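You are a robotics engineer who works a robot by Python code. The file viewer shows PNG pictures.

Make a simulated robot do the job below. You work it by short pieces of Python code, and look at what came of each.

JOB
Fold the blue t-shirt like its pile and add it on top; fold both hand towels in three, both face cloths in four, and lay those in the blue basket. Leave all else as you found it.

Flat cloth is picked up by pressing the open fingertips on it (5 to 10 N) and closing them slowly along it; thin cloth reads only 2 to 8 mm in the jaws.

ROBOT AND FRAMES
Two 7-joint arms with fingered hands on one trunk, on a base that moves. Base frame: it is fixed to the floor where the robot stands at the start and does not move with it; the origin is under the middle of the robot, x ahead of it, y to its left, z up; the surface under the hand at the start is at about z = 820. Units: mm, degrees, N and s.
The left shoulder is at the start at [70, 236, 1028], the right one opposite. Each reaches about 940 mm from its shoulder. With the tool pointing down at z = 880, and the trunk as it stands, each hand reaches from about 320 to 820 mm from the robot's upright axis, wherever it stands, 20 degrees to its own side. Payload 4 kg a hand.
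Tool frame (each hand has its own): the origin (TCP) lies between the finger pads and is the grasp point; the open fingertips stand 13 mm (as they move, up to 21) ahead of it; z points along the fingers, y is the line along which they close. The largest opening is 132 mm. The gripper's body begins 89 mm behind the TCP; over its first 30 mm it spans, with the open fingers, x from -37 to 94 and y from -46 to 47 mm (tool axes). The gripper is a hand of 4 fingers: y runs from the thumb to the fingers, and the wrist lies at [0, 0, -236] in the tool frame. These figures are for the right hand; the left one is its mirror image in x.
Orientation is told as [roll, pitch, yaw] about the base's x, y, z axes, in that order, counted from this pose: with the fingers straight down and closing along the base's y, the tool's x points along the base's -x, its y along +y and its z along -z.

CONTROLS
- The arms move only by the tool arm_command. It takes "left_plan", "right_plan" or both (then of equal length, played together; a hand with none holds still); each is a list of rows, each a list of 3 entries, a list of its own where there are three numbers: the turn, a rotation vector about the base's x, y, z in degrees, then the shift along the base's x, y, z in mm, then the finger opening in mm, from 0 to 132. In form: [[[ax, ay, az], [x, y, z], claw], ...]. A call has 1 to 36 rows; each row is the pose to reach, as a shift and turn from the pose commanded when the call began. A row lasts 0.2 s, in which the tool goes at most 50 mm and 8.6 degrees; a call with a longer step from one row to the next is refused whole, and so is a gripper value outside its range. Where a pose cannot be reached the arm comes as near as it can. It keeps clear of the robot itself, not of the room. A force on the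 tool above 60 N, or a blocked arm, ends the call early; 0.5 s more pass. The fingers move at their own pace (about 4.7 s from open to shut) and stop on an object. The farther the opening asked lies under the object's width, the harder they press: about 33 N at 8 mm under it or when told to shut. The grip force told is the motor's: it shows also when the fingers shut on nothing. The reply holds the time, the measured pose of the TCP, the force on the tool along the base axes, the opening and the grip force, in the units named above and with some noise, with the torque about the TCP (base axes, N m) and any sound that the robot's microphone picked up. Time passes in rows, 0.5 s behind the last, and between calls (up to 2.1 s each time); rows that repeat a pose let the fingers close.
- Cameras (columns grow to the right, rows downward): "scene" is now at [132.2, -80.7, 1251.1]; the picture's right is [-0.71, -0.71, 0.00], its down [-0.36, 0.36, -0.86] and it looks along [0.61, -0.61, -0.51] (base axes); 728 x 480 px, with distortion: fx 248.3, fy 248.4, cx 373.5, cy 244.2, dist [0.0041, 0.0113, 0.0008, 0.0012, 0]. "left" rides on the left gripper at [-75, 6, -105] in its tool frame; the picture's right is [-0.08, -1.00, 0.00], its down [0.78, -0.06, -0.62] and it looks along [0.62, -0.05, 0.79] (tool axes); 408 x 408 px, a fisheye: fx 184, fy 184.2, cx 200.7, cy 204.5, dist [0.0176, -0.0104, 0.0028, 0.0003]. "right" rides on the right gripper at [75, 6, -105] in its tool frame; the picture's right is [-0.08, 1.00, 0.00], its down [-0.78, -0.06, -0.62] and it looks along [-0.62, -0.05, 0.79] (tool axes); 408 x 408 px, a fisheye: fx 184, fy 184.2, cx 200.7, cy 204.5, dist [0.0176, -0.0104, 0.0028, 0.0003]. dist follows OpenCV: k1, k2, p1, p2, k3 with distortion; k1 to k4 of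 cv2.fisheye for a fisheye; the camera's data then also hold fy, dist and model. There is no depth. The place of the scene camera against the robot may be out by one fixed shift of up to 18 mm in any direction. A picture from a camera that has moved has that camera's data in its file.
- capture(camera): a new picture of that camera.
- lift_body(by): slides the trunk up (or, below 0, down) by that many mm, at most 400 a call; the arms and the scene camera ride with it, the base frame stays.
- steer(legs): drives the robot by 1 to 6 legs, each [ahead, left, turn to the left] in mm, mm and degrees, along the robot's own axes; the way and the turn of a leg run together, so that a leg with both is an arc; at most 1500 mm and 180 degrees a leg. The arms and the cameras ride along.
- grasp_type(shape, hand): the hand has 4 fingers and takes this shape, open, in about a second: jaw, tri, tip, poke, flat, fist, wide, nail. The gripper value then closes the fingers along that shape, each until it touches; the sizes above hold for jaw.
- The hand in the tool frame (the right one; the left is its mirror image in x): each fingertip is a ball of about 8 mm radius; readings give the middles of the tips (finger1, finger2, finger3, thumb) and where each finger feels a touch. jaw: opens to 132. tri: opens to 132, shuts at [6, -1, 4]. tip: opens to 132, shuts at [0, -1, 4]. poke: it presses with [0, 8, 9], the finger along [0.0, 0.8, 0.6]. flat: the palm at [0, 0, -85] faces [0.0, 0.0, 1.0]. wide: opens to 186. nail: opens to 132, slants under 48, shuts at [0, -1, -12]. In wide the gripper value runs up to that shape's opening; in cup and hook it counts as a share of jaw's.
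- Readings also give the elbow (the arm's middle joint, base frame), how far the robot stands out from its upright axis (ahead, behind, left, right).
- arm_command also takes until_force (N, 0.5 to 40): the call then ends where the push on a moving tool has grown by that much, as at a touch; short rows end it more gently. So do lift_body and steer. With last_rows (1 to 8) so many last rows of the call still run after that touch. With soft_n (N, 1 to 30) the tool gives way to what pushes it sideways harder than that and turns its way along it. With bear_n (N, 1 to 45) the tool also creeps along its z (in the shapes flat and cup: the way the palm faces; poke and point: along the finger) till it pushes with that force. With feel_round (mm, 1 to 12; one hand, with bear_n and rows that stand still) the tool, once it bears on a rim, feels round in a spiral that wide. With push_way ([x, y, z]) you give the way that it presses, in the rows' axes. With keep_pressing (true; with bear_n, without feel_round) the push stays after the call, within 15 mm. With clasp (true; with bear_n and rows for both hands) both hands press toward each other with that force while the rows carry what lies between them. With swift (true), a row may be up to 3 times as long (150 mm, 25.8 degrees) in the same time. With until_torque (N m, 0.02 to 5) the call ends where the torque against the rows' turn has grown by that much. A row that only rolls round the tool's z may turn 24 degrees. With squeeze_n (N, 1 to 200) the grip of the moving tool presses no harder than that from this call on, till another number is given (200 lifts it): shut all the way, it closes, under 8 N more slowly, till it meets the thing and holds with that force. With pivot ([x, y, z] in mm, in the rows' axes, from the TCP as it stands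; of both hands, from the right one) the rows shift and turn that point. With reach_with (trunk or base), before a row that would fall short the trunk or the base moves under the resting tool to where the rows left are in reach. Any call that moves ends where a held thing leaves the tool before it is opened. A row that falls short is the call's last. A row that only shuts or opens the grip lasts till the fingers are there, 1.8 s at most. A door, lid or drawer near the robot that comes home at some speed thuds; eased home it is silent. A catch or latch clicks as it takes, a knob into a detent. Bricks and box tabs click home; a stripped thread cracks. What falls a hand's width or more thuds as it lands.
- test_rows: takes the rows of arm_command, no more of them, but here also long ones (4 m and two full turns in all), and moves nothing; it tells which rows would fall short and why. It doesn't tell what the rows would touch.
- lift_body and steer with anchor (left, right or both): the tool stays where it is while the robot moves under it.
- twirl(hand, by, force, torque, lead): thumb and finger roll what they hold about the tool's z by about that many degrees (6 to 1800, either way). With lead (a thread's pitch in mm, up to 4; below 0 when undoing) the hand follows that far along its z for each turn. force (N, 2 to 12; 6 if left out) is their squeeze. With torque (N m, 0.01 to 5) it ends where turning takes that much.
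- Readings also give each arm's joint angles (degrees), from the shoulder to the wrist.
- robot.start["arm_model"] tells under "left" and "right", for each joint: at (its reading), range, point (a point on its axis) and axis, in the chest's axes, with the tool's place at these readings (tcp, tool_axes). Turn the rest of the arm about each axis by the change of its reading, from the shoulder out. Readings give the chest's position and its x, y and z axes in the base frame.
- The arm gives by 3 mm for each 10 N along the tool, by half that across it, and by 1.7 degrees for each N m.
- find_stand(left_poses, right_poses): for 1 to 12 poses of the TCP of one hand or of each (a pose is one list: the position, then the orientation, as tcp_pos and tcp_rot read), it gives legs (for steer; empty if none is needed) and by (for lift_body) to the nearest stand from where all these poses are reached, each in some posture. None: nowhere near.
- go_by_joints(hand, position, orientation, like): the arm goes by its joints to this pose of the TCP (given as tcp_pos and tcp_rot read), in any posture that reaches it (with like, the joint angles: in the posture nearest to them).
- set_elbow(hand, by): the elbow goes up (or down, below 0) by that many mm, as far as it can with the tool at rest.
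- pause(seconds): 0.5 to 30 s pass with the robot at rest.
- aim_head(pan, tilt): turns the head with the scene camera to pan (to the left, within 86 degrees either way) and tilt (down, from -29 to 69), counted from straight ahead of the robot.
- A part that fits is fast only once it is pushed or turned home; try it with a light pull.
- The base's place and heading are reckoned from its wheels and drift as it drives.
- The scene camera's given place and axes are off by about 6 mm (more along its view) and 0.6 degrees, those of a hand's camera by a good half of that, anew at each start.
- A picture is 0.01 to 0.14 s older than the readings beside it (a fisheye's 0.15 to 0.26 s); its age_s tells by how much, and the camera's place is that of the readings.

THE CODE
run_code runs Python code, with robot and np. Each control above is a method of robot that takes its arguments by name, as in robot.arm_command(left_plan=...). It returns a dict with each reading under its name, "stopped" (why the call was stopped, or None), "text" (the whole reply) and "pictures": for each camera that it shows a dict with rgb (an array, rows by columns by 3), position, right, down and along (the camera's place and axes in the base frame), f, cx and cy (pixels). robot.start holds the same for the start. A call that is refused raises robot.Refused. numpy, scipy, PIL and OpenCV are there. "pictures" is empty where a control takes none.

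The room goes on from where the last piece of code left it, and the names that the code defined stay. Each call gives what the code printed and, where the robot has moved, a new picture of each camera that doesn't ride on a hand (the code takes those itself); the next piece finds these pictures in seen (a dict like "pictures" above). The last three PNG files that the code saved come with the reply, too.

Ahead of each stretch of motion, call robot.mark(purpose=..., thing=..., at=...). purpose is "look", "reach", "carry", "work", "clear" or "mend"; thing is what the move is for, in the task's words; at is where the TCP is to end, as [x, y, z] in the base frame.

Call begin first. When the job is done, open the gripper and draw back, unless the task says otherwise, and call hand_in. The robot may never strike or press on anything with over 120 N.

Request:
begin()

```text
The code runs in /workdir/runs/start0.
time_s: 0.0
left_tcp_pos: [485.0, -23.1, 1056.5]
left_tcp_rot: [0.0, 0.3, 0.4]
left_force: [0.0, 0.0, 0.0]
left_wrist_torque: [0.0, 0.0, 0.0]
left_finger_gap: 131.8
left_gripper_force: 0.0
left_shape: jaw
left_fingertips: [[-23.7, 74.0, 5.0], [0.0, 73.9, 5.0], [22.9, 74.3, 4.6], [-0.1, -75.9, 4.4]]
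left_joint angles: [152.7, -4.4, -124.5, 77.4, -71.4, 69.2, -106.7]
left_elbow: [244.0, 183.1, 1324.9]
right_tcp_pos: [505.8, -443.6, 1010.2]
right_tcp_rot: [-0.1, 0.4, 0.2]
right_force: [0.0, 0.0, 0.0]
right_wrist_torque: [0.0, 0.0, 0.0]
right_finger_gap: 132.0
right_gripper_force: 0.0
right_shape: jaw
right_fingertips: [[23.3, 73.7, 5.2], [-0.3, 73.7, 5.0], [-22.5, 74.2, 4.8], [0.9, -75.1, 3.7]]
right_joint angles: [-21.8, 146.4, 19.7, 81.9, -84.2, 52.1, 15.9]
right_elbow: [207.0, -418.9, 1291.0]
trunk travel left (down, up): [-507.0, 433.0]
robot x, y, heading: [0.9, -0.6, -0.1]
stands out: [580.0, 290.0, 300.0, 530.0]
chest position: [3.2, -1.7, 1027.3]
chest axes: [[1.0, 0.0, -0.0031], [0.0, 1.0, 0.0016], [0.0031, -0.0016, 1.0]]
head pan, tilt: [-45.1, 30.2]
at 0 s; pictures: scene
```

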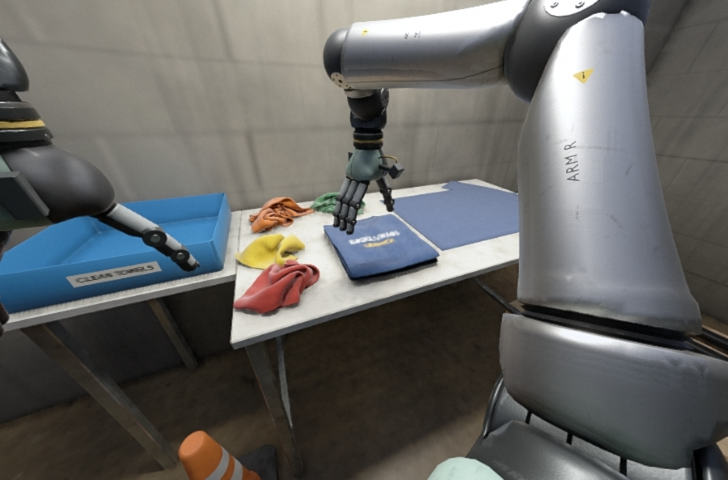

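```python
import numpy as np, cv2, json
from PIL import Image
print(robot.start.keys())
for k,v in robot.start.items():
    if k not in ('pictures','text'): print(k, v if k!='arm_model' else json.dumps(v)[:3000])
p=robot.start['pictures']['scene']
print({k:v for k,v in p.items() if k!='rgb'})
def save(p,name,scale=2):
    im=Image.fromarray(p['rgb']); im=im.resize((int(im.width*scale),int(im.height*scale)),Image.LANCZOS); im.save(name)
save(p,'s0.png')
for c in ['left','right']:
    r=robot.capture(camera=c)
    print(r.keys()); 
    q=r['pictures'][c]; print({k:v for k,v in q.items() if k!='rgb'})
    save(q,c+'0.png')
```

```text
dict_keys(['stopped', 'text', 'time_s', 'left_tcp_pos', 'left_tcp_rot', 'left_force', 'left_wrist_torque', 'left_finger_gap', 'left_gripper_force', 'left_shape', 'left_fingertips', 'left_joint angles', 'left_elbow', 'right_tcp_pos', 'right_tcp_rot', 'right_force', 'right_wrist_torque', 'right_finger_gap', 'right_gripper_force', 'right_shape', 'right_fingertips', 'right_joint angles', 'right_elbow', 'trunk travel left (down, up)', 'robot x, y, heading', 'stands out', 'chest position', 'chest axes', 'head pan, tilt', 'pictures', 'arm_model'])
stopped None
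time_s 0.0
left_tcp_pos [485.0, -23.1, 1056.5]
left_tcp_rot [0.0, 0.3, 0.4]
left_force [0.0, 0.0, 0.0]
left_wrist_torque [0.0, 0.0, 0.0]
left_finger_gap 131.8
left_gripper_force 0.0
left_shape jaw
left_fingertips [[-23.7, 74.0, 5.0], [0.0, 73.9, 5.0], [22.9, 74.3, 4.6], [-0.1, -75.9, 4.4]]
left_joint angles [152.7, -4.4, -124.5, 77.4, -71.4, 69.2, -106.7]
left_elbow [244.0, 183.1, 1324.9]
right_tcp_pos [505.8, -443.6, 1010.2]
right_tcp_rot [-0.1, 0.4, 0.2]
right_force [0.0, 0.0, 0.0]
right_wrist_torque [0.0, 0.0, 0.0]
right_finger_gap 132.0
right_gripper_force 0.0
right_shape jaw
right_fingertips [[23.3, 73.7, 5.2], [-0.3, 73.7, 5.0], [-22.5, 74.2, 4.8], [0.9, -75.1, 3.7]]
right_joint angles [-21.8, 146.4, 19.7, 81.9, -84.2, 52.1, 15.9]
right_elbow [207.0, -418.9, 1291.0]
trunk travel left (down, up) [-507.0, 433.0]
robot x, y, heading [0.9, -0.6, -0.1]
stands out [580.0, 290.0, 300.0, 530.0]
chest position [3.2, -1.7, 1027.3]
chest axes [[1.0, 0.0, -0.0031], [0.0, 1.0, 0.0016], [0.0031, -0.0016, 1.0]]
head pan, tilt [-45.1, 30.2]
arm_model {"left": {"at": [152.68, -4.37, -124.51, 77.35, -71.4, 69.18, -106.74], "range": [[-66.0, 170.0], [-23.0, 147.0], [-147.0, 147.0], [2.0, 144.0], [-84.0, 84.0], [-115.0, 115.0], [-172.0, 172.0]], "point": [[66.8, 163.9, 0.2], [66.8, 237.1, 0.1], [114.2, 229.3, 92.6], [239.7, 185.3, 298.5], [408.3, -40.6, 296.8], [478.4, -19.2, 268.8], [478.4, -19.3, 213.8]], "axis": [[0.0, -1.0, 0.0016], [-0.8899, 0.0007, 0.4561], [-0.4548, 0.0748, -0.8874], [0.753, 0.5643, -0.3384], [-0.3397, -0.107, -0.9344], [-0.2939, 0.9558, -0.0027], [-0.0001, 0.0028, 1.0]], "slides": [false, false, false, false, false, false, false], "tcp": [478.4, -19.8, 32.5], "tool_axes": [[-1.0, -0.0062, -0.0001], [-0.0062, 1.0, -0.0028], [0.0001, -0.0028, -1.0]]}, "right": {"at":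 [-21.77, 146.37, 19.7, 81.91, -84.25, 52.08, 15.86], "range": [[-66.0, 170.0], [-23.0, 147.0], [-147.0, 147.0], [2.0, 144.0], [-84.0, 84.0], [-115.0, 115.0], [-172.0, 172.0]], "point": [[66.8, -160.6, 0.7], [66.8, -233.9, 0.9], [98.8, -291.5, 81.6], [202.9, -417.1, 264.6], [482.2, -379.5, 272.0], [499.4, -439.2, 224.0], [499.4, -439.5, 169.0]], "axis": [[0.0, -1.0, 0.0016], [-0.9298, 0.0006, 0.368], [0.3064, -0.5527, 0.775], [-0.1215, 0.7848, 0.6077], [0.1704, -0.5866, 0.7917], [0.9608, 0.2774, -0.0013], [0.0001, -0.0048, -1.0]], "slides": [false, false, false, false, false, false, false], "tcp": [499.4, -440.4, -12.3], "tool_axes": [[-1.0, -0.0043, 0.0], [-0.0043, 1.0, -0.0048], [0.0001, -0.0048, -1.0]]}}
{'position': array([ 132.2,  -80.7, 1251.1]), 'right': array([-0.7086, -0.7056,  0.0011]), 'down': array([-0.3572,  0.3574, -0.8629]), 'along': array([ 0.6086, -0.6118, -0.5053]), 'f': 248.3, 'cx': 373.5, 'cy': 244.2, 'fy': 248.4, 'dist': array([0.0041, 0.0113, 0.0008, 0.0012, 0.    ]), 'model': 'radial', 'age_s': 0.091}
dict_keys(['stopped', 'text', 'taken', 'pictures'])
{'position': array([ 559.2,  -16.8, 1160.3]), 'right': array([ 8.400e-02, -9.965e-01, -3.000e-04]), 'down': array([-0.7811, -0.0661,  0.6209]), 'along': array([-0.6187, -0.0519, -0.7839]), 'f': 184.0, 'cx': 200.7, 'cy': 204.5, 'fy': 184.2, 'dist': array([ 0.0176, -0.0104,  0.0028,  0.0003]), 'model': 'fisheye', 'age_s': 0.25}
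dict_keys(['stopped', 'text', 'taken', 'pictures'])
{'position': array([ 431.6, -438. , 1116.2]), 'right': array([ 0.0726,  0.9973, -0.0025]), 'down': array([ 0.7886, -0.0558,  0.6124]), 'along': array([ 0.6107, -0.0464, -0.7905]), 'f': 184.0, 'cx': 200.7, 'cy': 204.5, 'fy': 184.2, 'dist': array([ 0.0176, -0.0104,  0.0028,  0.0003]), 'model': 'fisheye', 'age_s': 0.227}
at 0 s; pictures: s0.png, left0.png, right0.png
```

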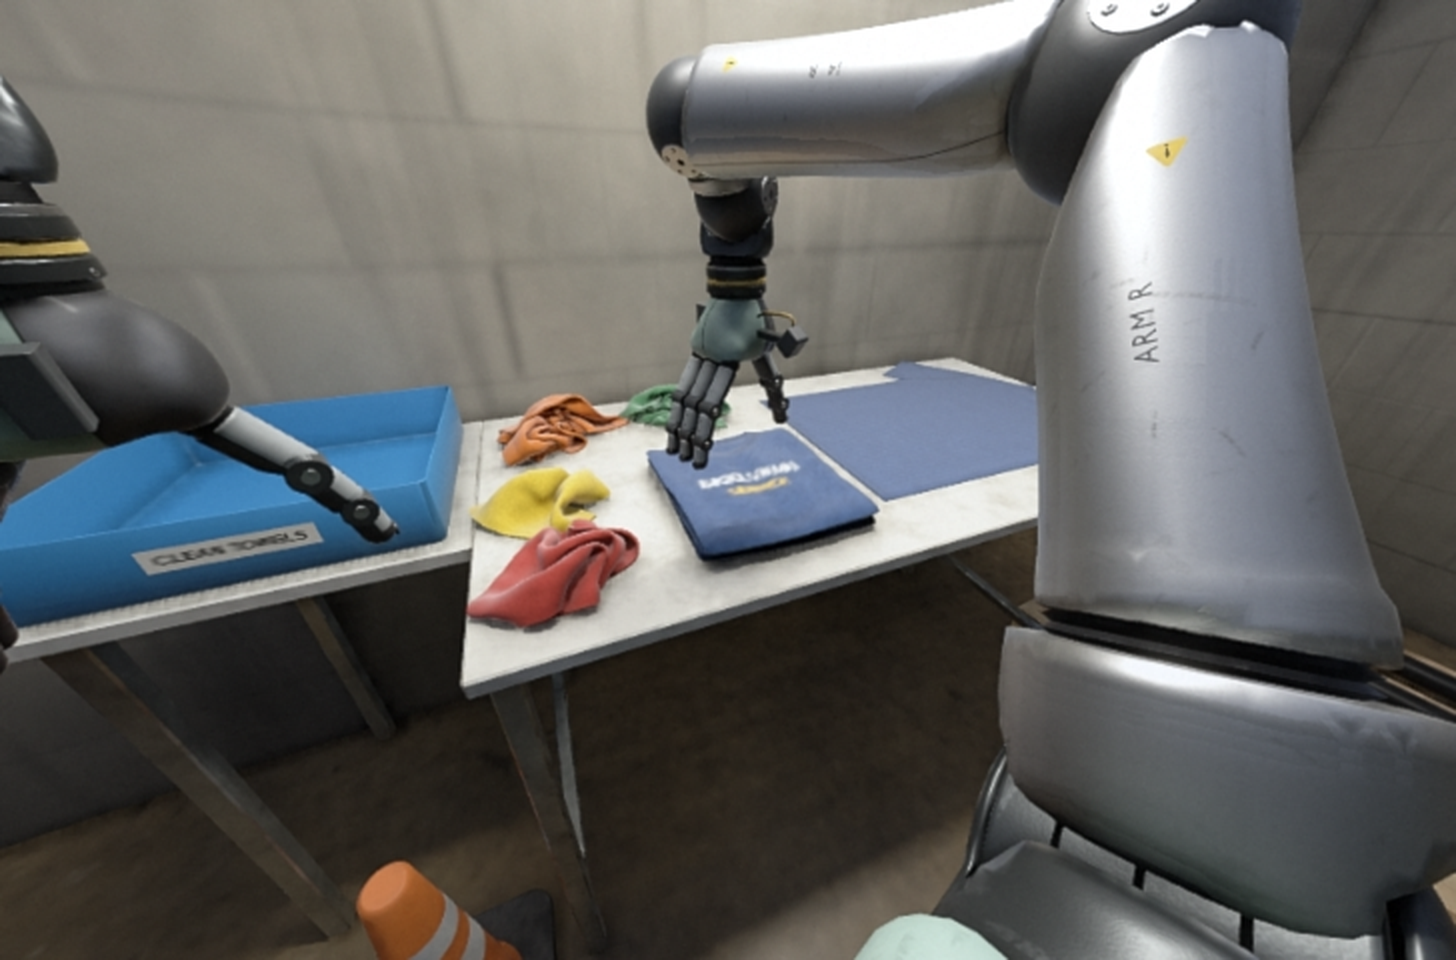

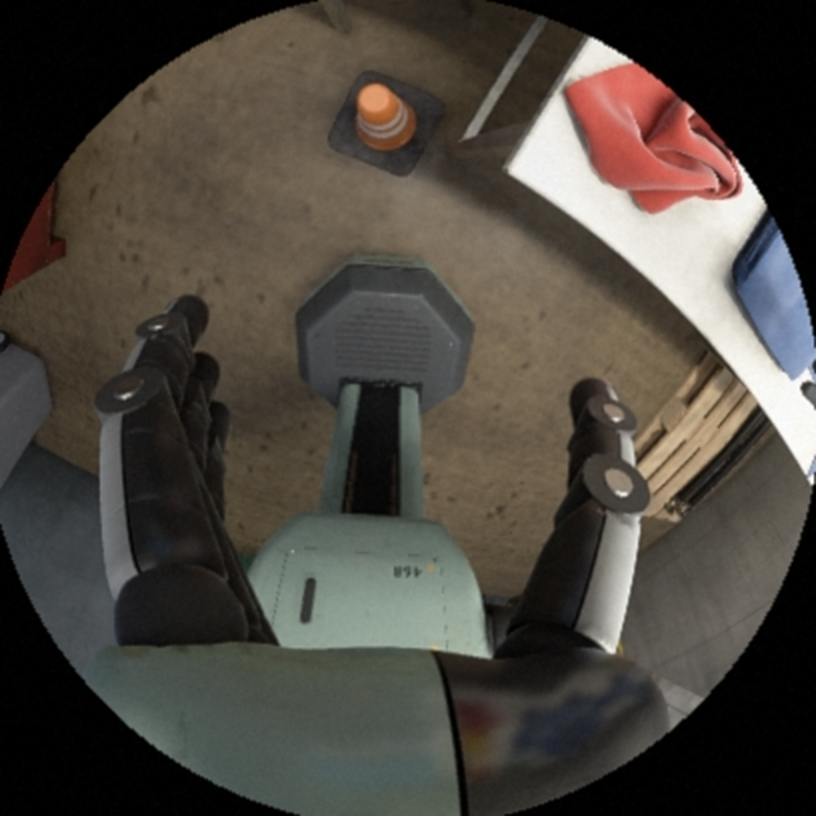

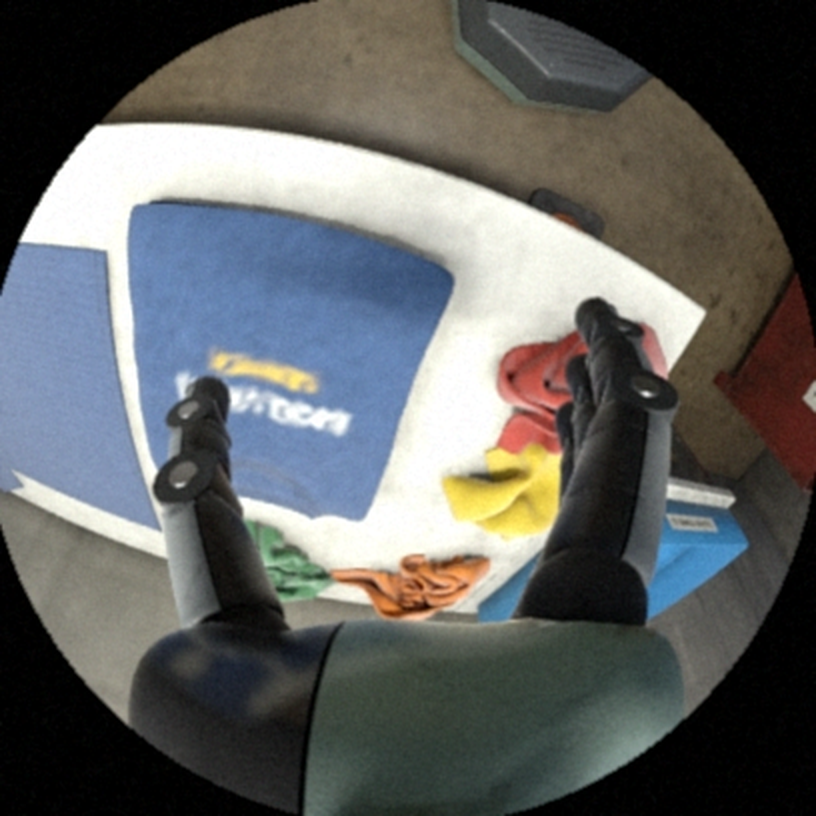

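```python
def proj(p,P):
    P=np.asarray(P,float); d=P-p['position']
    X=d@p['right']; Y=d@p['down']; Z=d@p['along']
    k=p['dist']
    if p['model']=='fisheye':
        r=np.hypot(X,Y); th=np.arctan2(r,Z)
        td=th*(1+k[0]*th**2+k[1]*th**4+k[2]*th**6+k[3]*th**8)
        s=td/np.maximum(r,1e-9); u=p['f']*X*s+p['cx']; v=p['fy']*Y*s+p['cy']
        ok=th<1.15
    else:
        Zs=np.maximum(Z,1e-6); x=X/Zs;y=Y/Zs;r2=x*x+y*y
        c=1+k[0]*r2+k[1]*r2**2+k[4]*r2**3
        u=p['f']*(x*c+2*k[2]*x*y+k[3]*(r2+2*x*x))+p['cx']; v=p['fy']*(y*c+k[2]*(r2+2*y*y)+2*k[3]*x*y)+p['cy']
        ok=(Z>1)&(r2<5)
    return np.where(ok,u,-99),np.where(ok,v,-99)
def ray(p,u,v):
    K=np.array([[p['f'],0,p['cx']],[0,p['fy'],p['cy']],[0,0,1.]])
    pt=np.array([[[u,v]]],float)
    if p['model']=='fisheye':
        x=(u-p['cx'])/p['f'];y=(v-p['cy'])/p['fy'];td=np.hypot(x,y);th=td;k=p['dist']
        for i in range(20): th=td/(1+k[0]*th**2+k[1]*th**4+k[2]*th**6+k[3]*th**8)
        s=np.sin(th)/max(td,1e-9); d=np.array([x*s,y*s,np.cos(th)])
    else:
        q=cv2.undistortPointsIter(pt,K,np.array(p['dist']),None,None,(3,50,1e-9))[0,0]; d=np.array([q[0],q[1],1.])
    d=d[0]*p['right']+d[1]*p['down']+d[2]*p['along']; return d/np.linalg.norm(d)
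def hit(p,u,v,z=820):
    d=ray(p,u,v); return p['position']+d*(z-p['position'][2])/d[2]
def topview(p,xr,yr,z=820,s=1.0,name=None,grid=100):
    # picture up = +x, left = +y
    xs=np.arange(xr[1],xr[0],-1/s); ys=np.arange(yr[1],yr[0],-1/s)
    Y,X=np.meshgrid(ys,xs); P=np.stack([X,Y,np.full_like(X,z)],-1)
    u,v=proj(p,P)
    im=cv2.remap(p['rgb'],u.astype(np.float32),v.astype(np.float32),cv2.INTER_CUBIC)
    if grid:
        ov=im.copy()
        for x in range(int(np.ceil(xr[0]/grid)*grid),int(xr[1]),grid):
            r=int((xr[1]-x)*s); cv2.line(ov,(0,r),(im.shape[1],r),(255,0,255),1)
        for y in range(int(np.ceil(yr[0]/grid)*grid),int(yr[1]),grid):
            c=int((yr[1]-y)*s); cv2.line(ov,(c,0),(c,im.shape[0]),(255,0,255),1)
        im=cv2.addWeighted(im,0.7,ov,0.3,0)
        for x in range(int(np.ceil(xr[0]/grid)*grid),int(xr[1]),grid):
            cv2.putText(im,str(x),(2,int((xr[1]-x)*s)-2),0,0.45,(255,0,0),1)
        for y in range(int(np.ceil(yr[0]/grid)*grid),int(yr[1]),grid):
            cv2.putText(im,str(y),(int((yr[1]-y)*s)+2,12),0,0.45,(255,0,0),1)
    if name: Image.fromarray(im).save(name)
    return im
S0=robot.start['pictures']['scene']
R0=robot.capture(camera='right')['pictures']['right']
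L0=robot.capture(camera='left')['pictures']['left']
topview(S0,(-100,1500),(-1700,500),s=0.6,name='t0.png')
topview(R0,(-100,1500),(-1700,500),s=0.6,name='t1.png')
for n,(u,v) in dict(tblFL=(463,687),tblBL=(484,422),tblBR=(950,358),tblF=(1035,518),t2=(0,645),t2r=(470,548),t2b=(482,422)).items(): print(n,hit(S0,u/2,v/2).round())
```

```text
tblFL [ 574. -115.  820.]
tblBL [1271. -396.  820.]
tblBR [  772. -1617.   820.]
tblF [ 271. -855.  820.]
t2 [987. 202. 820.]
t2r [ 812. -205.  820.]
t2b [1274. -393.  820.]
at 0 s; pictures: t0.png, t1.png
```

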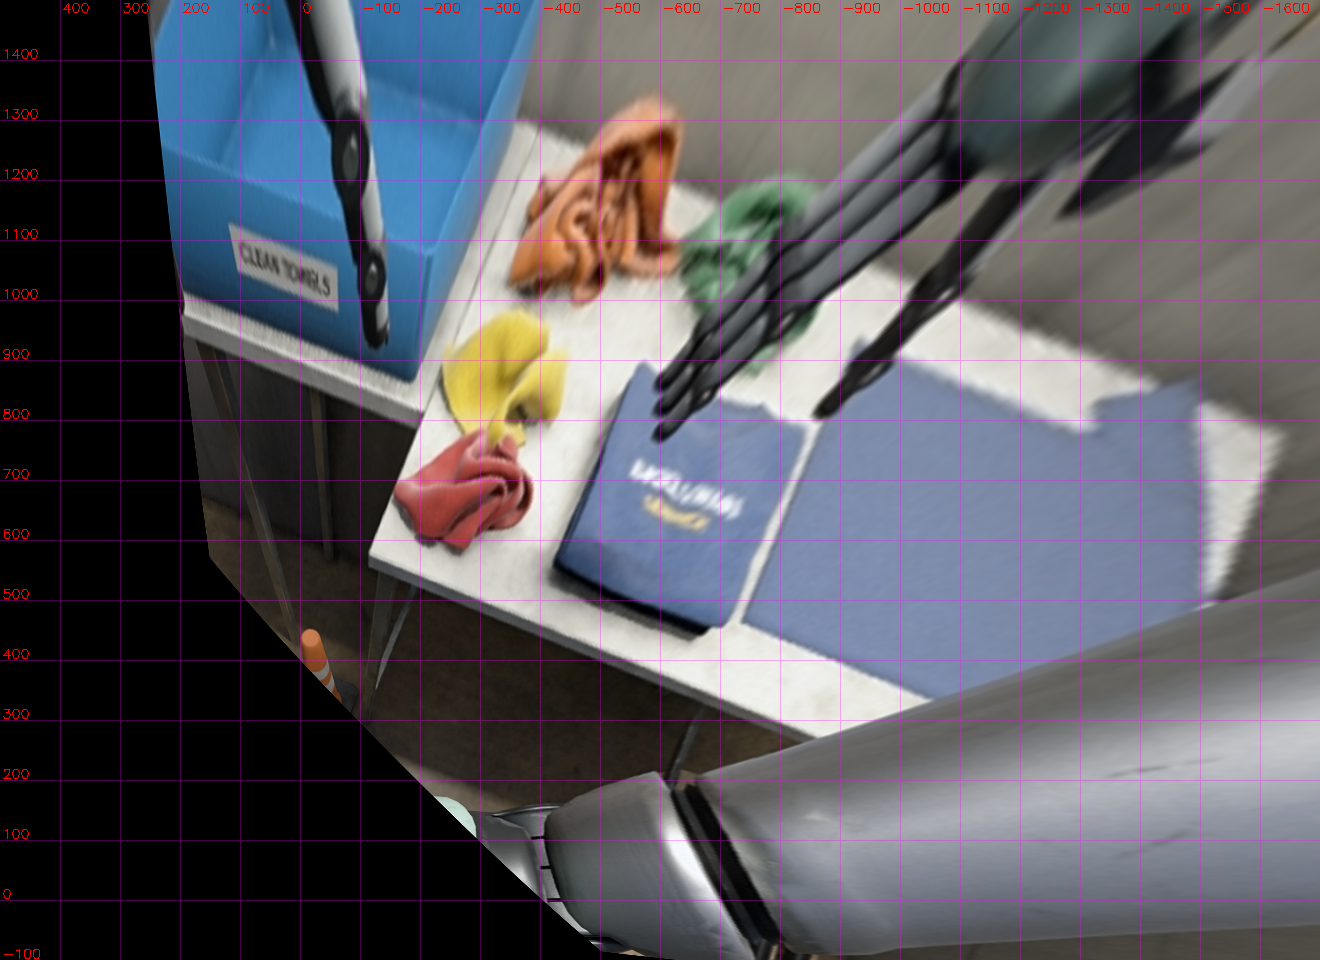

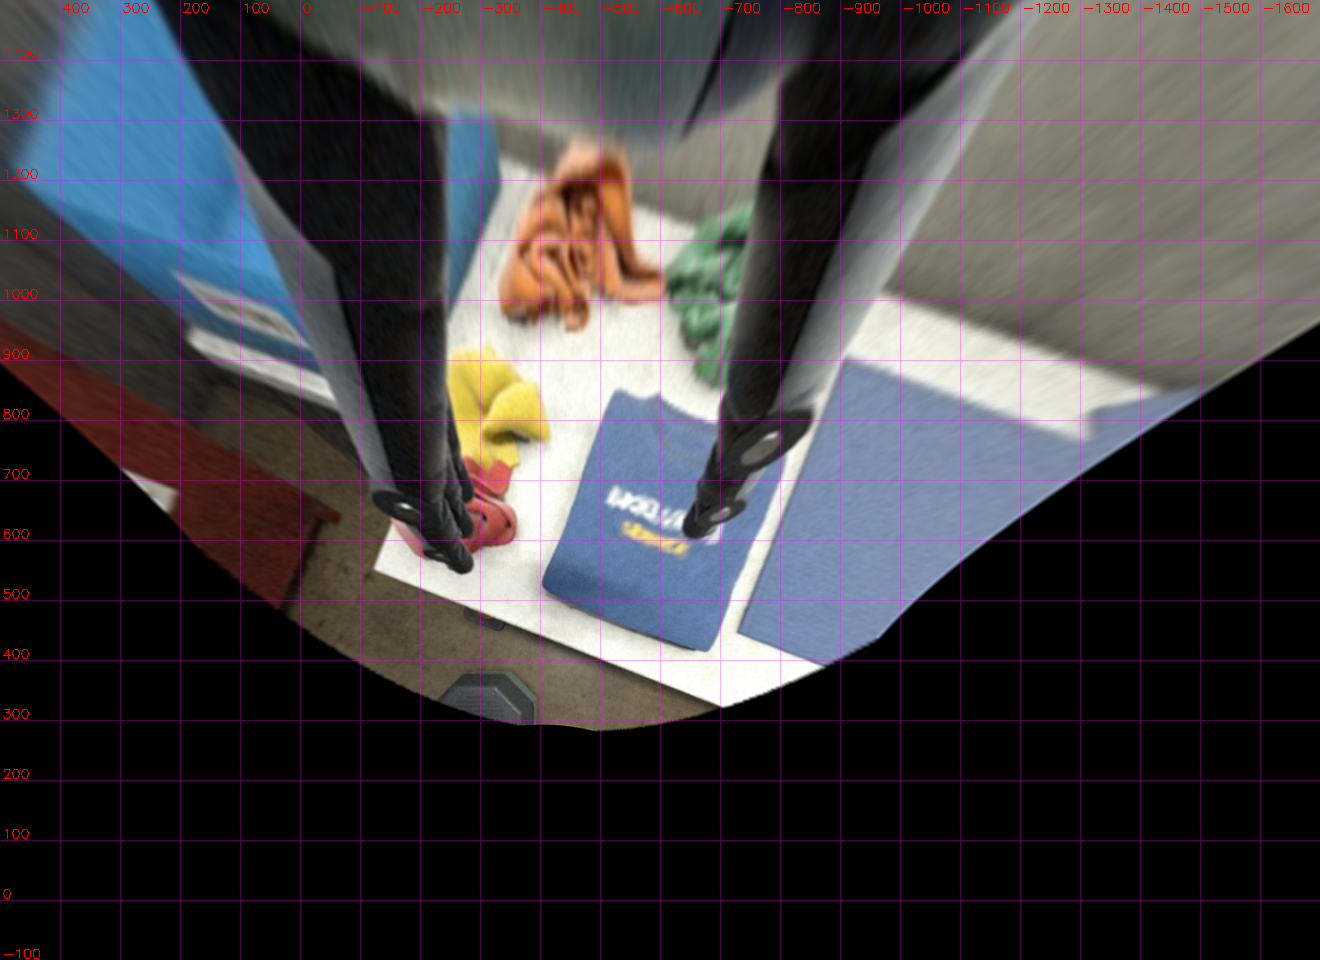

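```python
a=topview(L0,(-1500,1500),(-2000,1500),z=0,s=0.3,name='f0.png',grid=250)
a=topview(R0,(-1500,1500),(-2000,1500),z=0,s=0.3,name='f1.png',grid=250)
a=topview(S0,(-1500,1500),(-2000,1500),z=0,s=0.3,name='f2.png',grid=250)
print([m for m in dir(robot) if not m.startswith('_')])
```

```text
['Refused', 'start']
at 0 s; pictures: f0.png, f1.png, f2.png
```

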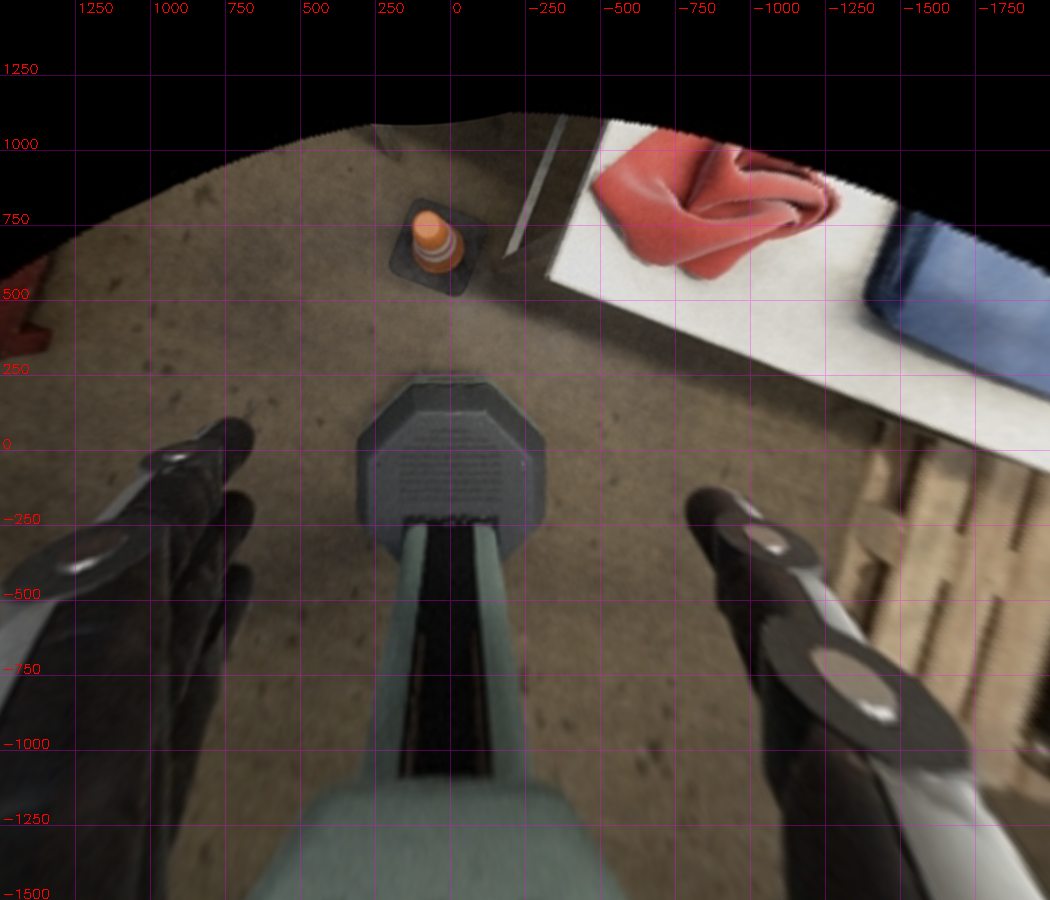

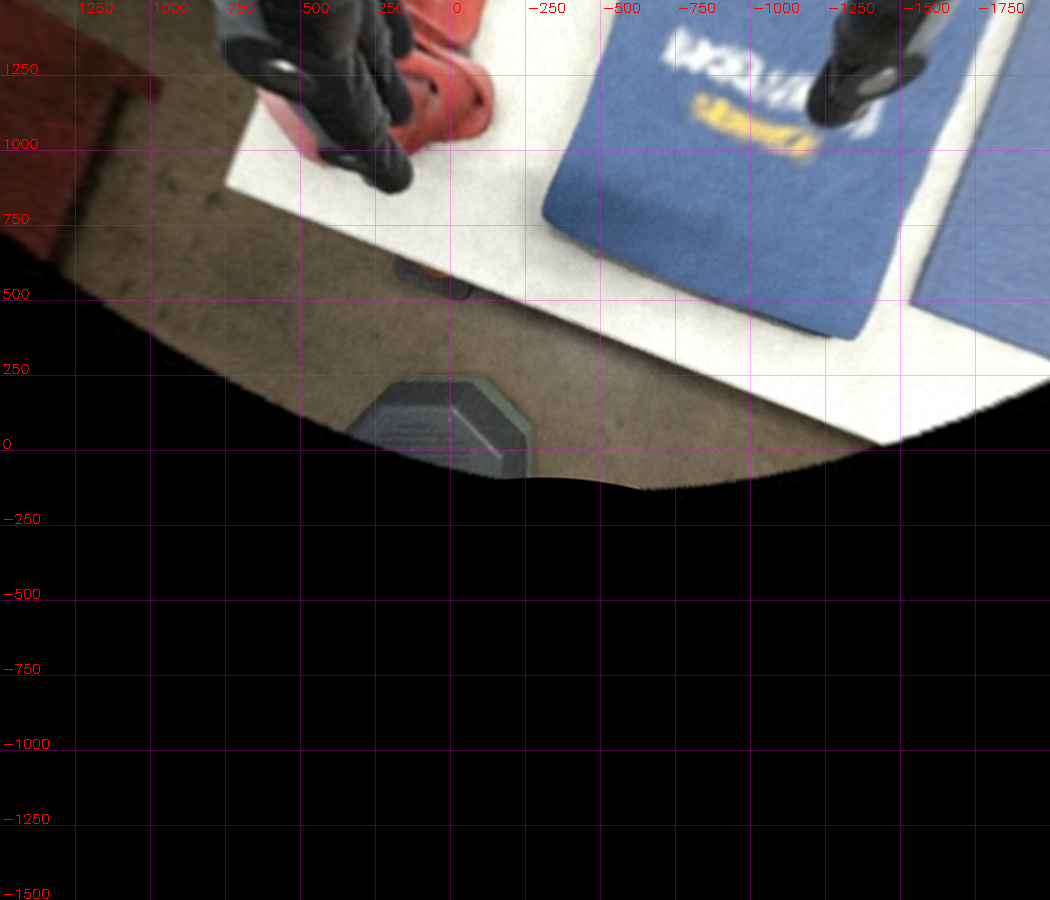

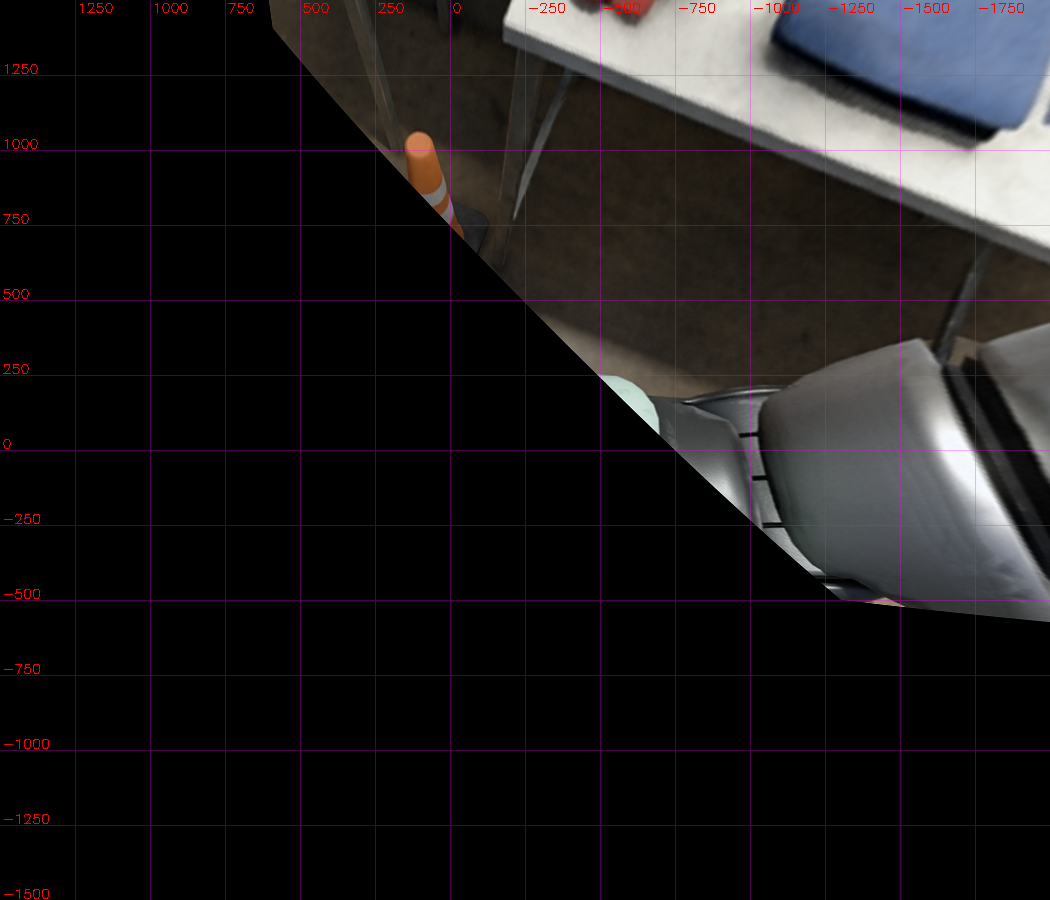

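```python
from scipy.spatial.transform import Rotation as Rot, Slerp
from scipy.optimize import least_squares
import time
class G: pass
G.O=np.array([572.,-116.]); G.th=-22.0
def TR():
    t=np.radians(G.th); return np.array([[np.sin(t),np.cos(t),0],[-np.cos(t),np.sin(t),0],[0,0,1]])  # columns u,v,z in base
def t2b(P):
    P=np.asarray(P,float); return P@TR().T+np.array([G.O[0],G.O[1],0])
def b2t(P):
    P=np.asarray(P,float); return (P-np.array([G.O[0],G.O[1],0]))@TR()
G.z=820.
def hitT(p,u,v,z=None): return b2t(hit(p,u,v,G.z if z is None else z))
def tv(p,ur,vr,z=None,s=1.0,name=None,grid=100,marks=None,gamma=1.0):
    z=G.z if z is None else z
    us=np.arange(ur[0],ur[1],1/s); vs=np.arange(vr[1],vr[0],-1/s)
    U,V=np.meshgrid(us,vs); P=t2b(np.stack([U,V,np.full_like(U,z)],-1))
    a,b=proj(p,P)
    im=cv2.remap(p['rgb'],a.astype(np.float32),b.astype(np.float32),cv2.INTER_CUBIC)
    if gamma!=1: im=(255*(im/255.)**gamma).astype(np.uint8)
    if grid:
        ov=im.copy()
        gv=range(int(np.ceil(vr[0]/grid)*grid),int(vr[1]),grid); gu=range(int(np.ceil(ur[0]/grid)*grid),int(ur[1]),grid)
        for x in gv:
            r=int(round((vr[1]-x)*s)); cv2.line(ov,(0,r),(im.shape[1],r),(255,0,255),1)
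        for y in gu:
            c=int(round((y-ur[0])*s)); cv2.line(ov,(c,0),(c,im.shape[0]),(255,0,255),1)
        im=cv2.addWeighted(im,0.78,ov,0.22,0)
        for x in gv: cv2.putText(im,str(x),(2,int((vr[1]-x)*s)-2),0,0.42,(255,0,0),1)
        for y in gu: cv2.putText(im,str(y),(int((y-ur[0])*s)+2,12),0,0.42,(255,0,0),1)
    for m in (marks or []):
        cv2.circle(im,(int((m[0]-ur[0])*s),int((vr[1]-m[1])*s)),4,(0,255,0),1)
    if name: Image.fromarray(im).save(name)
    return im
def cap(c='scene'): return robot.capture(camera=c)['pictures'][c]
R0m=np.diag([-1.,1,-1])
def rpy2R(r): return Rot.from_euler('xyz',r,degrees=True).as_matrix()@R0m
def R2rpy(R): return Rot.from_matrix(R@R0m).as_euler('xyz',degrees=True)
AM=robot.start['arm_model']
def fk(h,q,full=False):
    m=AM[h]; R=np.eye(3); t=np.zeros(3); pts=[]
    for i in range(7):
        a=np.array(m['axis'][i]); a/=np.linalg.norm(a); p=np.array(m['point'][i])
        pts.append(R@p+t)
        Ri=Rot.from_rotvec(a*np.radians(q[i]-m['at'][i])).as_matrix()
        t=t+R@(p-Ri@p); R=R@Ri
    P=R@np.array(m['tcp'])+t; A=R@np.array(m['tool_axes']).T
    return (P,A,pts) if full else (P,A)
def ik(h,P,A,q0,w=0.02):
    m=AM[h]; lo,hi=np.array(m['range']).T; q0=np.clip(q0,lo+1.01,hi-1.01)
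    def f(q):
        p,a=fk(h,q); return np.r_[p-P,Rot.from_matrix(a@A.T).as_rotvec()*300,w*(q-q0)]
    r=least_squares(f,q0,bounds=(lo+1,hi-1),max_nfev=60); e=f(r.x)
    return r.x,np.linalg.norm(e[:3]),np.degrees(np.linalg.norm(e[3:6])/300)
for h in ('left','right'):
    P,A,pts=fk(h,np.zeros(7),True); print(h,P.round(),A.round(2).tolist(),np.array(pts).round().tolist())
tv(S0,(-550,1450),(-100,900),s=0.7,name='t0.png'); tv(R0,(-550,1450),(-100,900),s=0.7,name='t1.png')
print(b2t([0,0,0]))
```

```text
left [  70.  236. -942.] [[-0.0, 1.0, 0.0], [1.0, 0.0, -0.0], [-0.0, 0.0, -1.0]] [[67.0, 164.0, 0.0], [67.0, 237.0, 0.0], [67.0, 237.0, -104.0], [99.0, 237.0, -347.0], [69.0, 236.0, -627.0], [69.0, 236.0, -706.0], [69.0, 236.0, -761.0]]
right [  70. -235. -941.] [[-0.0, 1.0, 0.0], [1.0, 0.0, -0.0], [-0.0, 0.0, -1.0]] [[67.0, -161.0, 1.0], [67.0, -234.0, 1.0], [67.0, -234.0, -103.0], [99.0, -234.0, -346.0], [69.0, -235.0, -627.0], [69.0, -235.0, -705.0], [69.0, -235.0, -760.0]]
[ 106.7216443  -573.80352965    0.        ]
at 0 s; pictures: t0.png, t1.png
```

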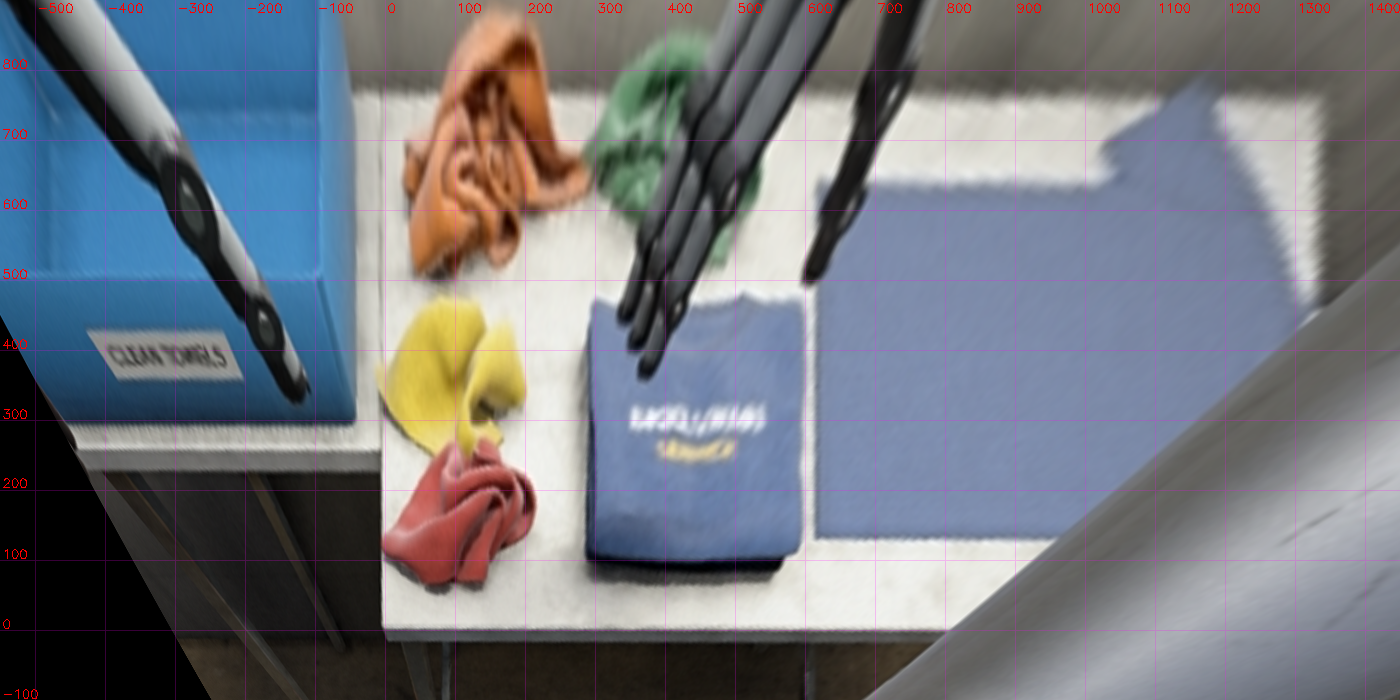

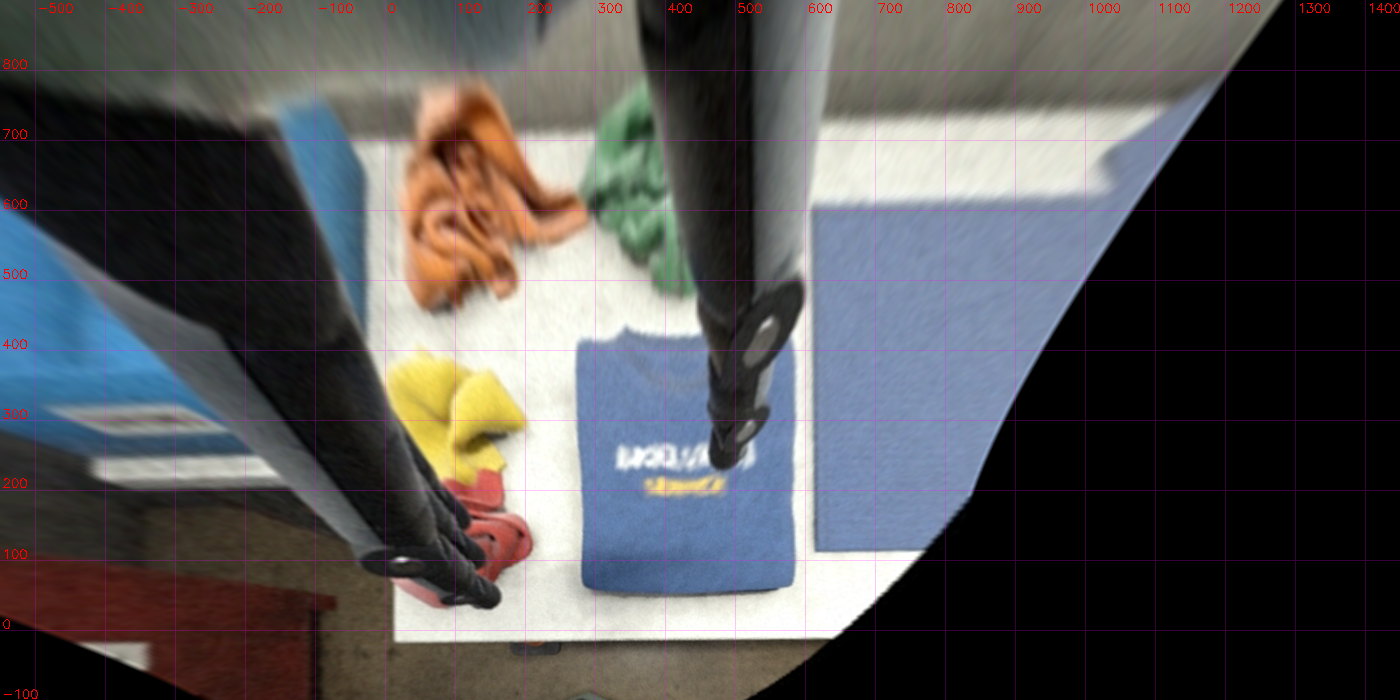

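```python
def crop(p,box,name,s=4,gamma=1.0):
    a=p['rgb']
    if gamma!=1: a=(255*(a/255.)**gamma).astype(np.uint8)
    im=Image.fromarray(a).crop(box); im=im.resize((int(im.width*s),int(im.height*s)),Image.LANCZOS); im.save(name)
def capavg(c='scene',n=4):
    ps=[cap(c) for i in range(n)]; p=dict(ps[-1]); p['rgb']=np.mean([q['rgb'] for q in ps],0).round().astype(np.uint8); return p
L0=capavg('left',6); S0=capavg('scene',6); R0=capavg('right',6)
crop(L0,(280,130,408,380),'c0.png',4,0.7)
tv(L0,(0,3000),(-2000,500),z=0,s=0.35,name='f0.png',grid=250,gamma=0.7)
crop(S0,(310,195,460,295),'c1.png',8)
```

```text
at 0 s; pictures: c0.png, f0.png, c1.png
```

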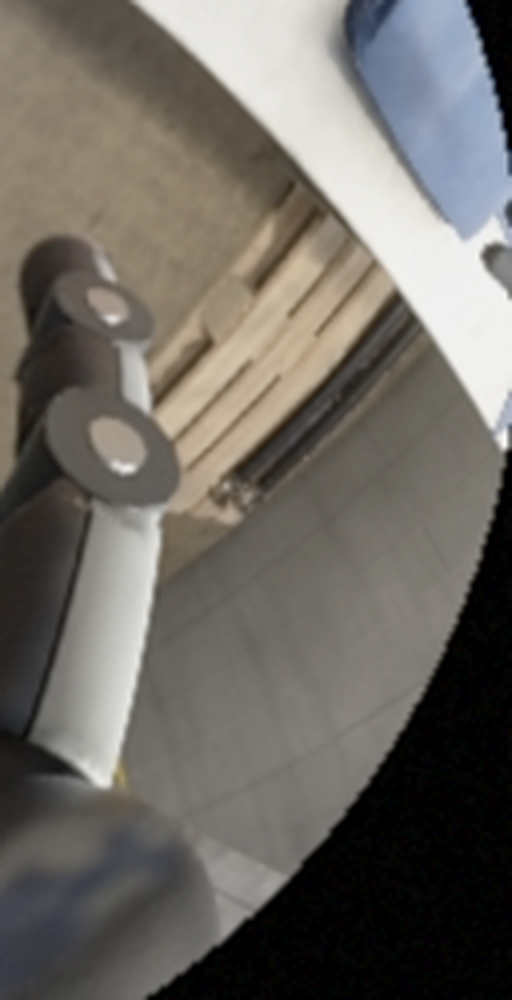

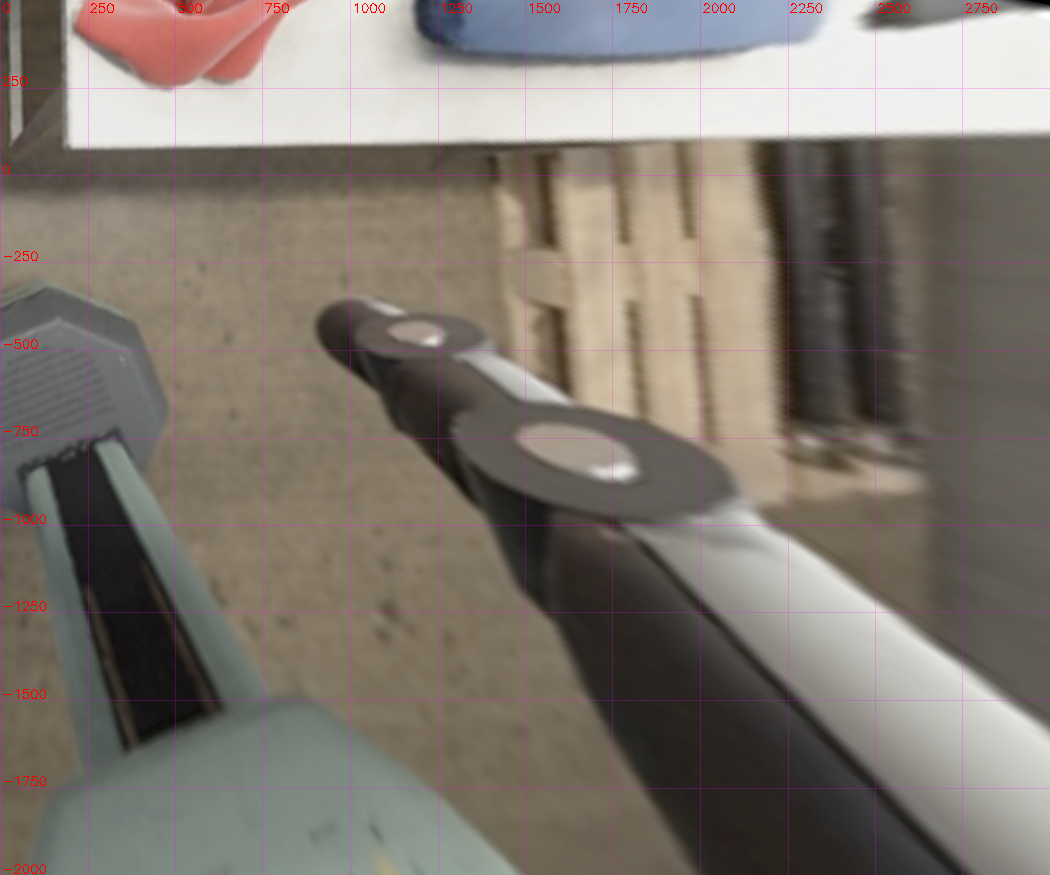

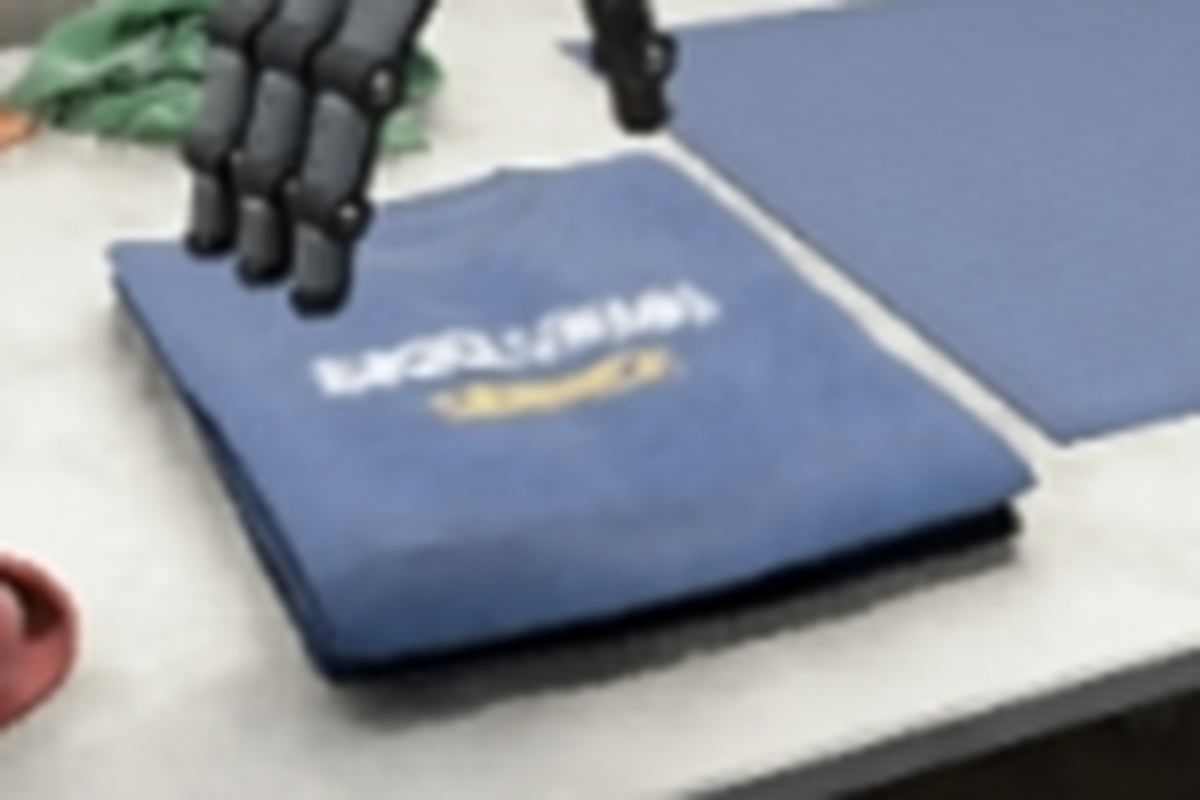

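```python
G.r=robot.start
def upd(r,show=True):
    G.r=r
    if show: st()
    return r
def poseT(h):
    r=G.r; P=b2t(r[h+'_tcp_pos']); A=TR().T@rpy2R(r[h+'_tcp_rot']); return P,A
def st():
    r=G.r
    if r.get('stopped'): print('STOPPED:',r['stopped'])
    x,y,hd=r['robot x, y, heading']
    print('t',r['time_s'],'base uv',b2t([x,y,0])[:2].round(),'hd',round(hd-G.th,1),'chest z',r['chest position'][2])
    for h in ('left','right'):
        P,A=poseT(h)
        print(' ',h,P.round(1),'y',A[:,1].round(2),'z',A[:,2].round(2),'gap',r[h+'_finger_gap'],'gf',r[h+'_gripper_force'],'F',(TR().T@np.array(r[h+'_force'])).round(1),'q',np.round(r[h+'_joint angles']).astype(int).tolist())
    for l in r['text'].split('\n'):
        if any(w in l.lower() for w in ('sound','short','touch','heard','left the','bump')): print('   >',l[:300])
def leg_to(u,v,hd=0):
    x,y,h0=G.r['robot x, y, heading']; T=t2b([u,v,0])[:2]; dth=(hd+G.th)-h0
    d=T-np.array([x,y]); a=-np.radians(h0+dth/2); s=np.sinc(np.radians(dth/2)/np.pi)
    d=np.array([[np.cos(a),-np.sin(a)],[np.sin(a),np.cos(a)]])@d/s
    return [round(float(d[0]),1),round(float(d[1]),1),round(float(dth),2)]
robot.mark(purpose='reach',thing='blue t-shirt',at=t2b([1100,150,1280]).tolist())
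upd(robot.lift_body(by=270),False)
l=leg_to(900,-340); print(l)
upd(robot.steer(legs=[l]),False)
upd(robot.aim_head(pan=0,tilt=52))
print(G.r['text'])
```

```text
[78.3, -827.9, -21.9]
t 10.7 base uv [ 877. -347.] hd 0.4 chest z 1297.5
  left [ 896.3  139.  1327. ] y [-1.   -0.01  0.  ] z [ 0.   -0.01 -1.  ] gap 131.8 gf 0.0 F [-0.  -0.2  0.3] q [153, -4, -124, 77, -72, 69, -107]
  right [1316.4  161.9 1280.3] y [-1.   -0.01  0.  ] z [ 0.   -0.01 -1.  ] gap 132.0 gf 0.1 F [0.4 0.1 0.2] q [-22, 146, 20, 82, -84, 52, 16]
time_s: 10.7
left_tcp_pos: [365.1, -999.1, 1327.0]
left_tcp_rot: [0.0, 0.4, -21.4]
left_force: [-0.2, 0.1, 0.3]
left_wrist_torque: [-0.01, -0.03, 0.0]
left_finger_gap: 131.8
left_gripper_force: 0.0
left_shape: jaw
left_fingertips: [[-23.7, 74.0, 5.0], [0.0, 73.9, 5.0], [22.9, 74.3, 4.6], [-0.1, -75.9, 4.4]]
left_joint angles: [152.7, -4.3, -124.4, 77.4, -71.6, 69.1, -106.8]
left_elbow: [217.0, -717.0, 1596.1]
right_tcp_pos: [229.0, -1397.2, 1280.3]
right_tcp_rot: [0.0, 0.4, -21.5]
right_force: [0.0, -0.4, 0.2]
right_wrist_torque: [0.07, 0.01, 0.0]
right_finger_gap: 132.0
right_gripper_force: 0.1
right_shape: jaw
right_fingertips: [[23.3, 73.7, 5.2], [-0.3, 73.7, 5.0], [-22.5, 74.2, 4.8], [0.9, -75.1, 3.7]]
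right_joint angles: [-21.7, 146.3, 19.8, 82.0, -84.3, 52.1, 15.9]
right_elbow: [-40.1, -1263.9, 1560.9]
trunk travel left (down, up): [-777.0, 163.0]
robot x, y, heading: [-78.3, -799.5, -21.6]
stands out: [590.0, 290.0, 300.0, 530.0]
chest position: [-74.2, -801.2, 1297.5]
chest axes: [[0.9291, -0.3699, -0.0031], [0.3699, 0.9291, 0.0016], [0.0023, -0.0026, 1.0]]
head pan, tilt: [0.0, 52.0]
at 11 s; pictures: scene
```

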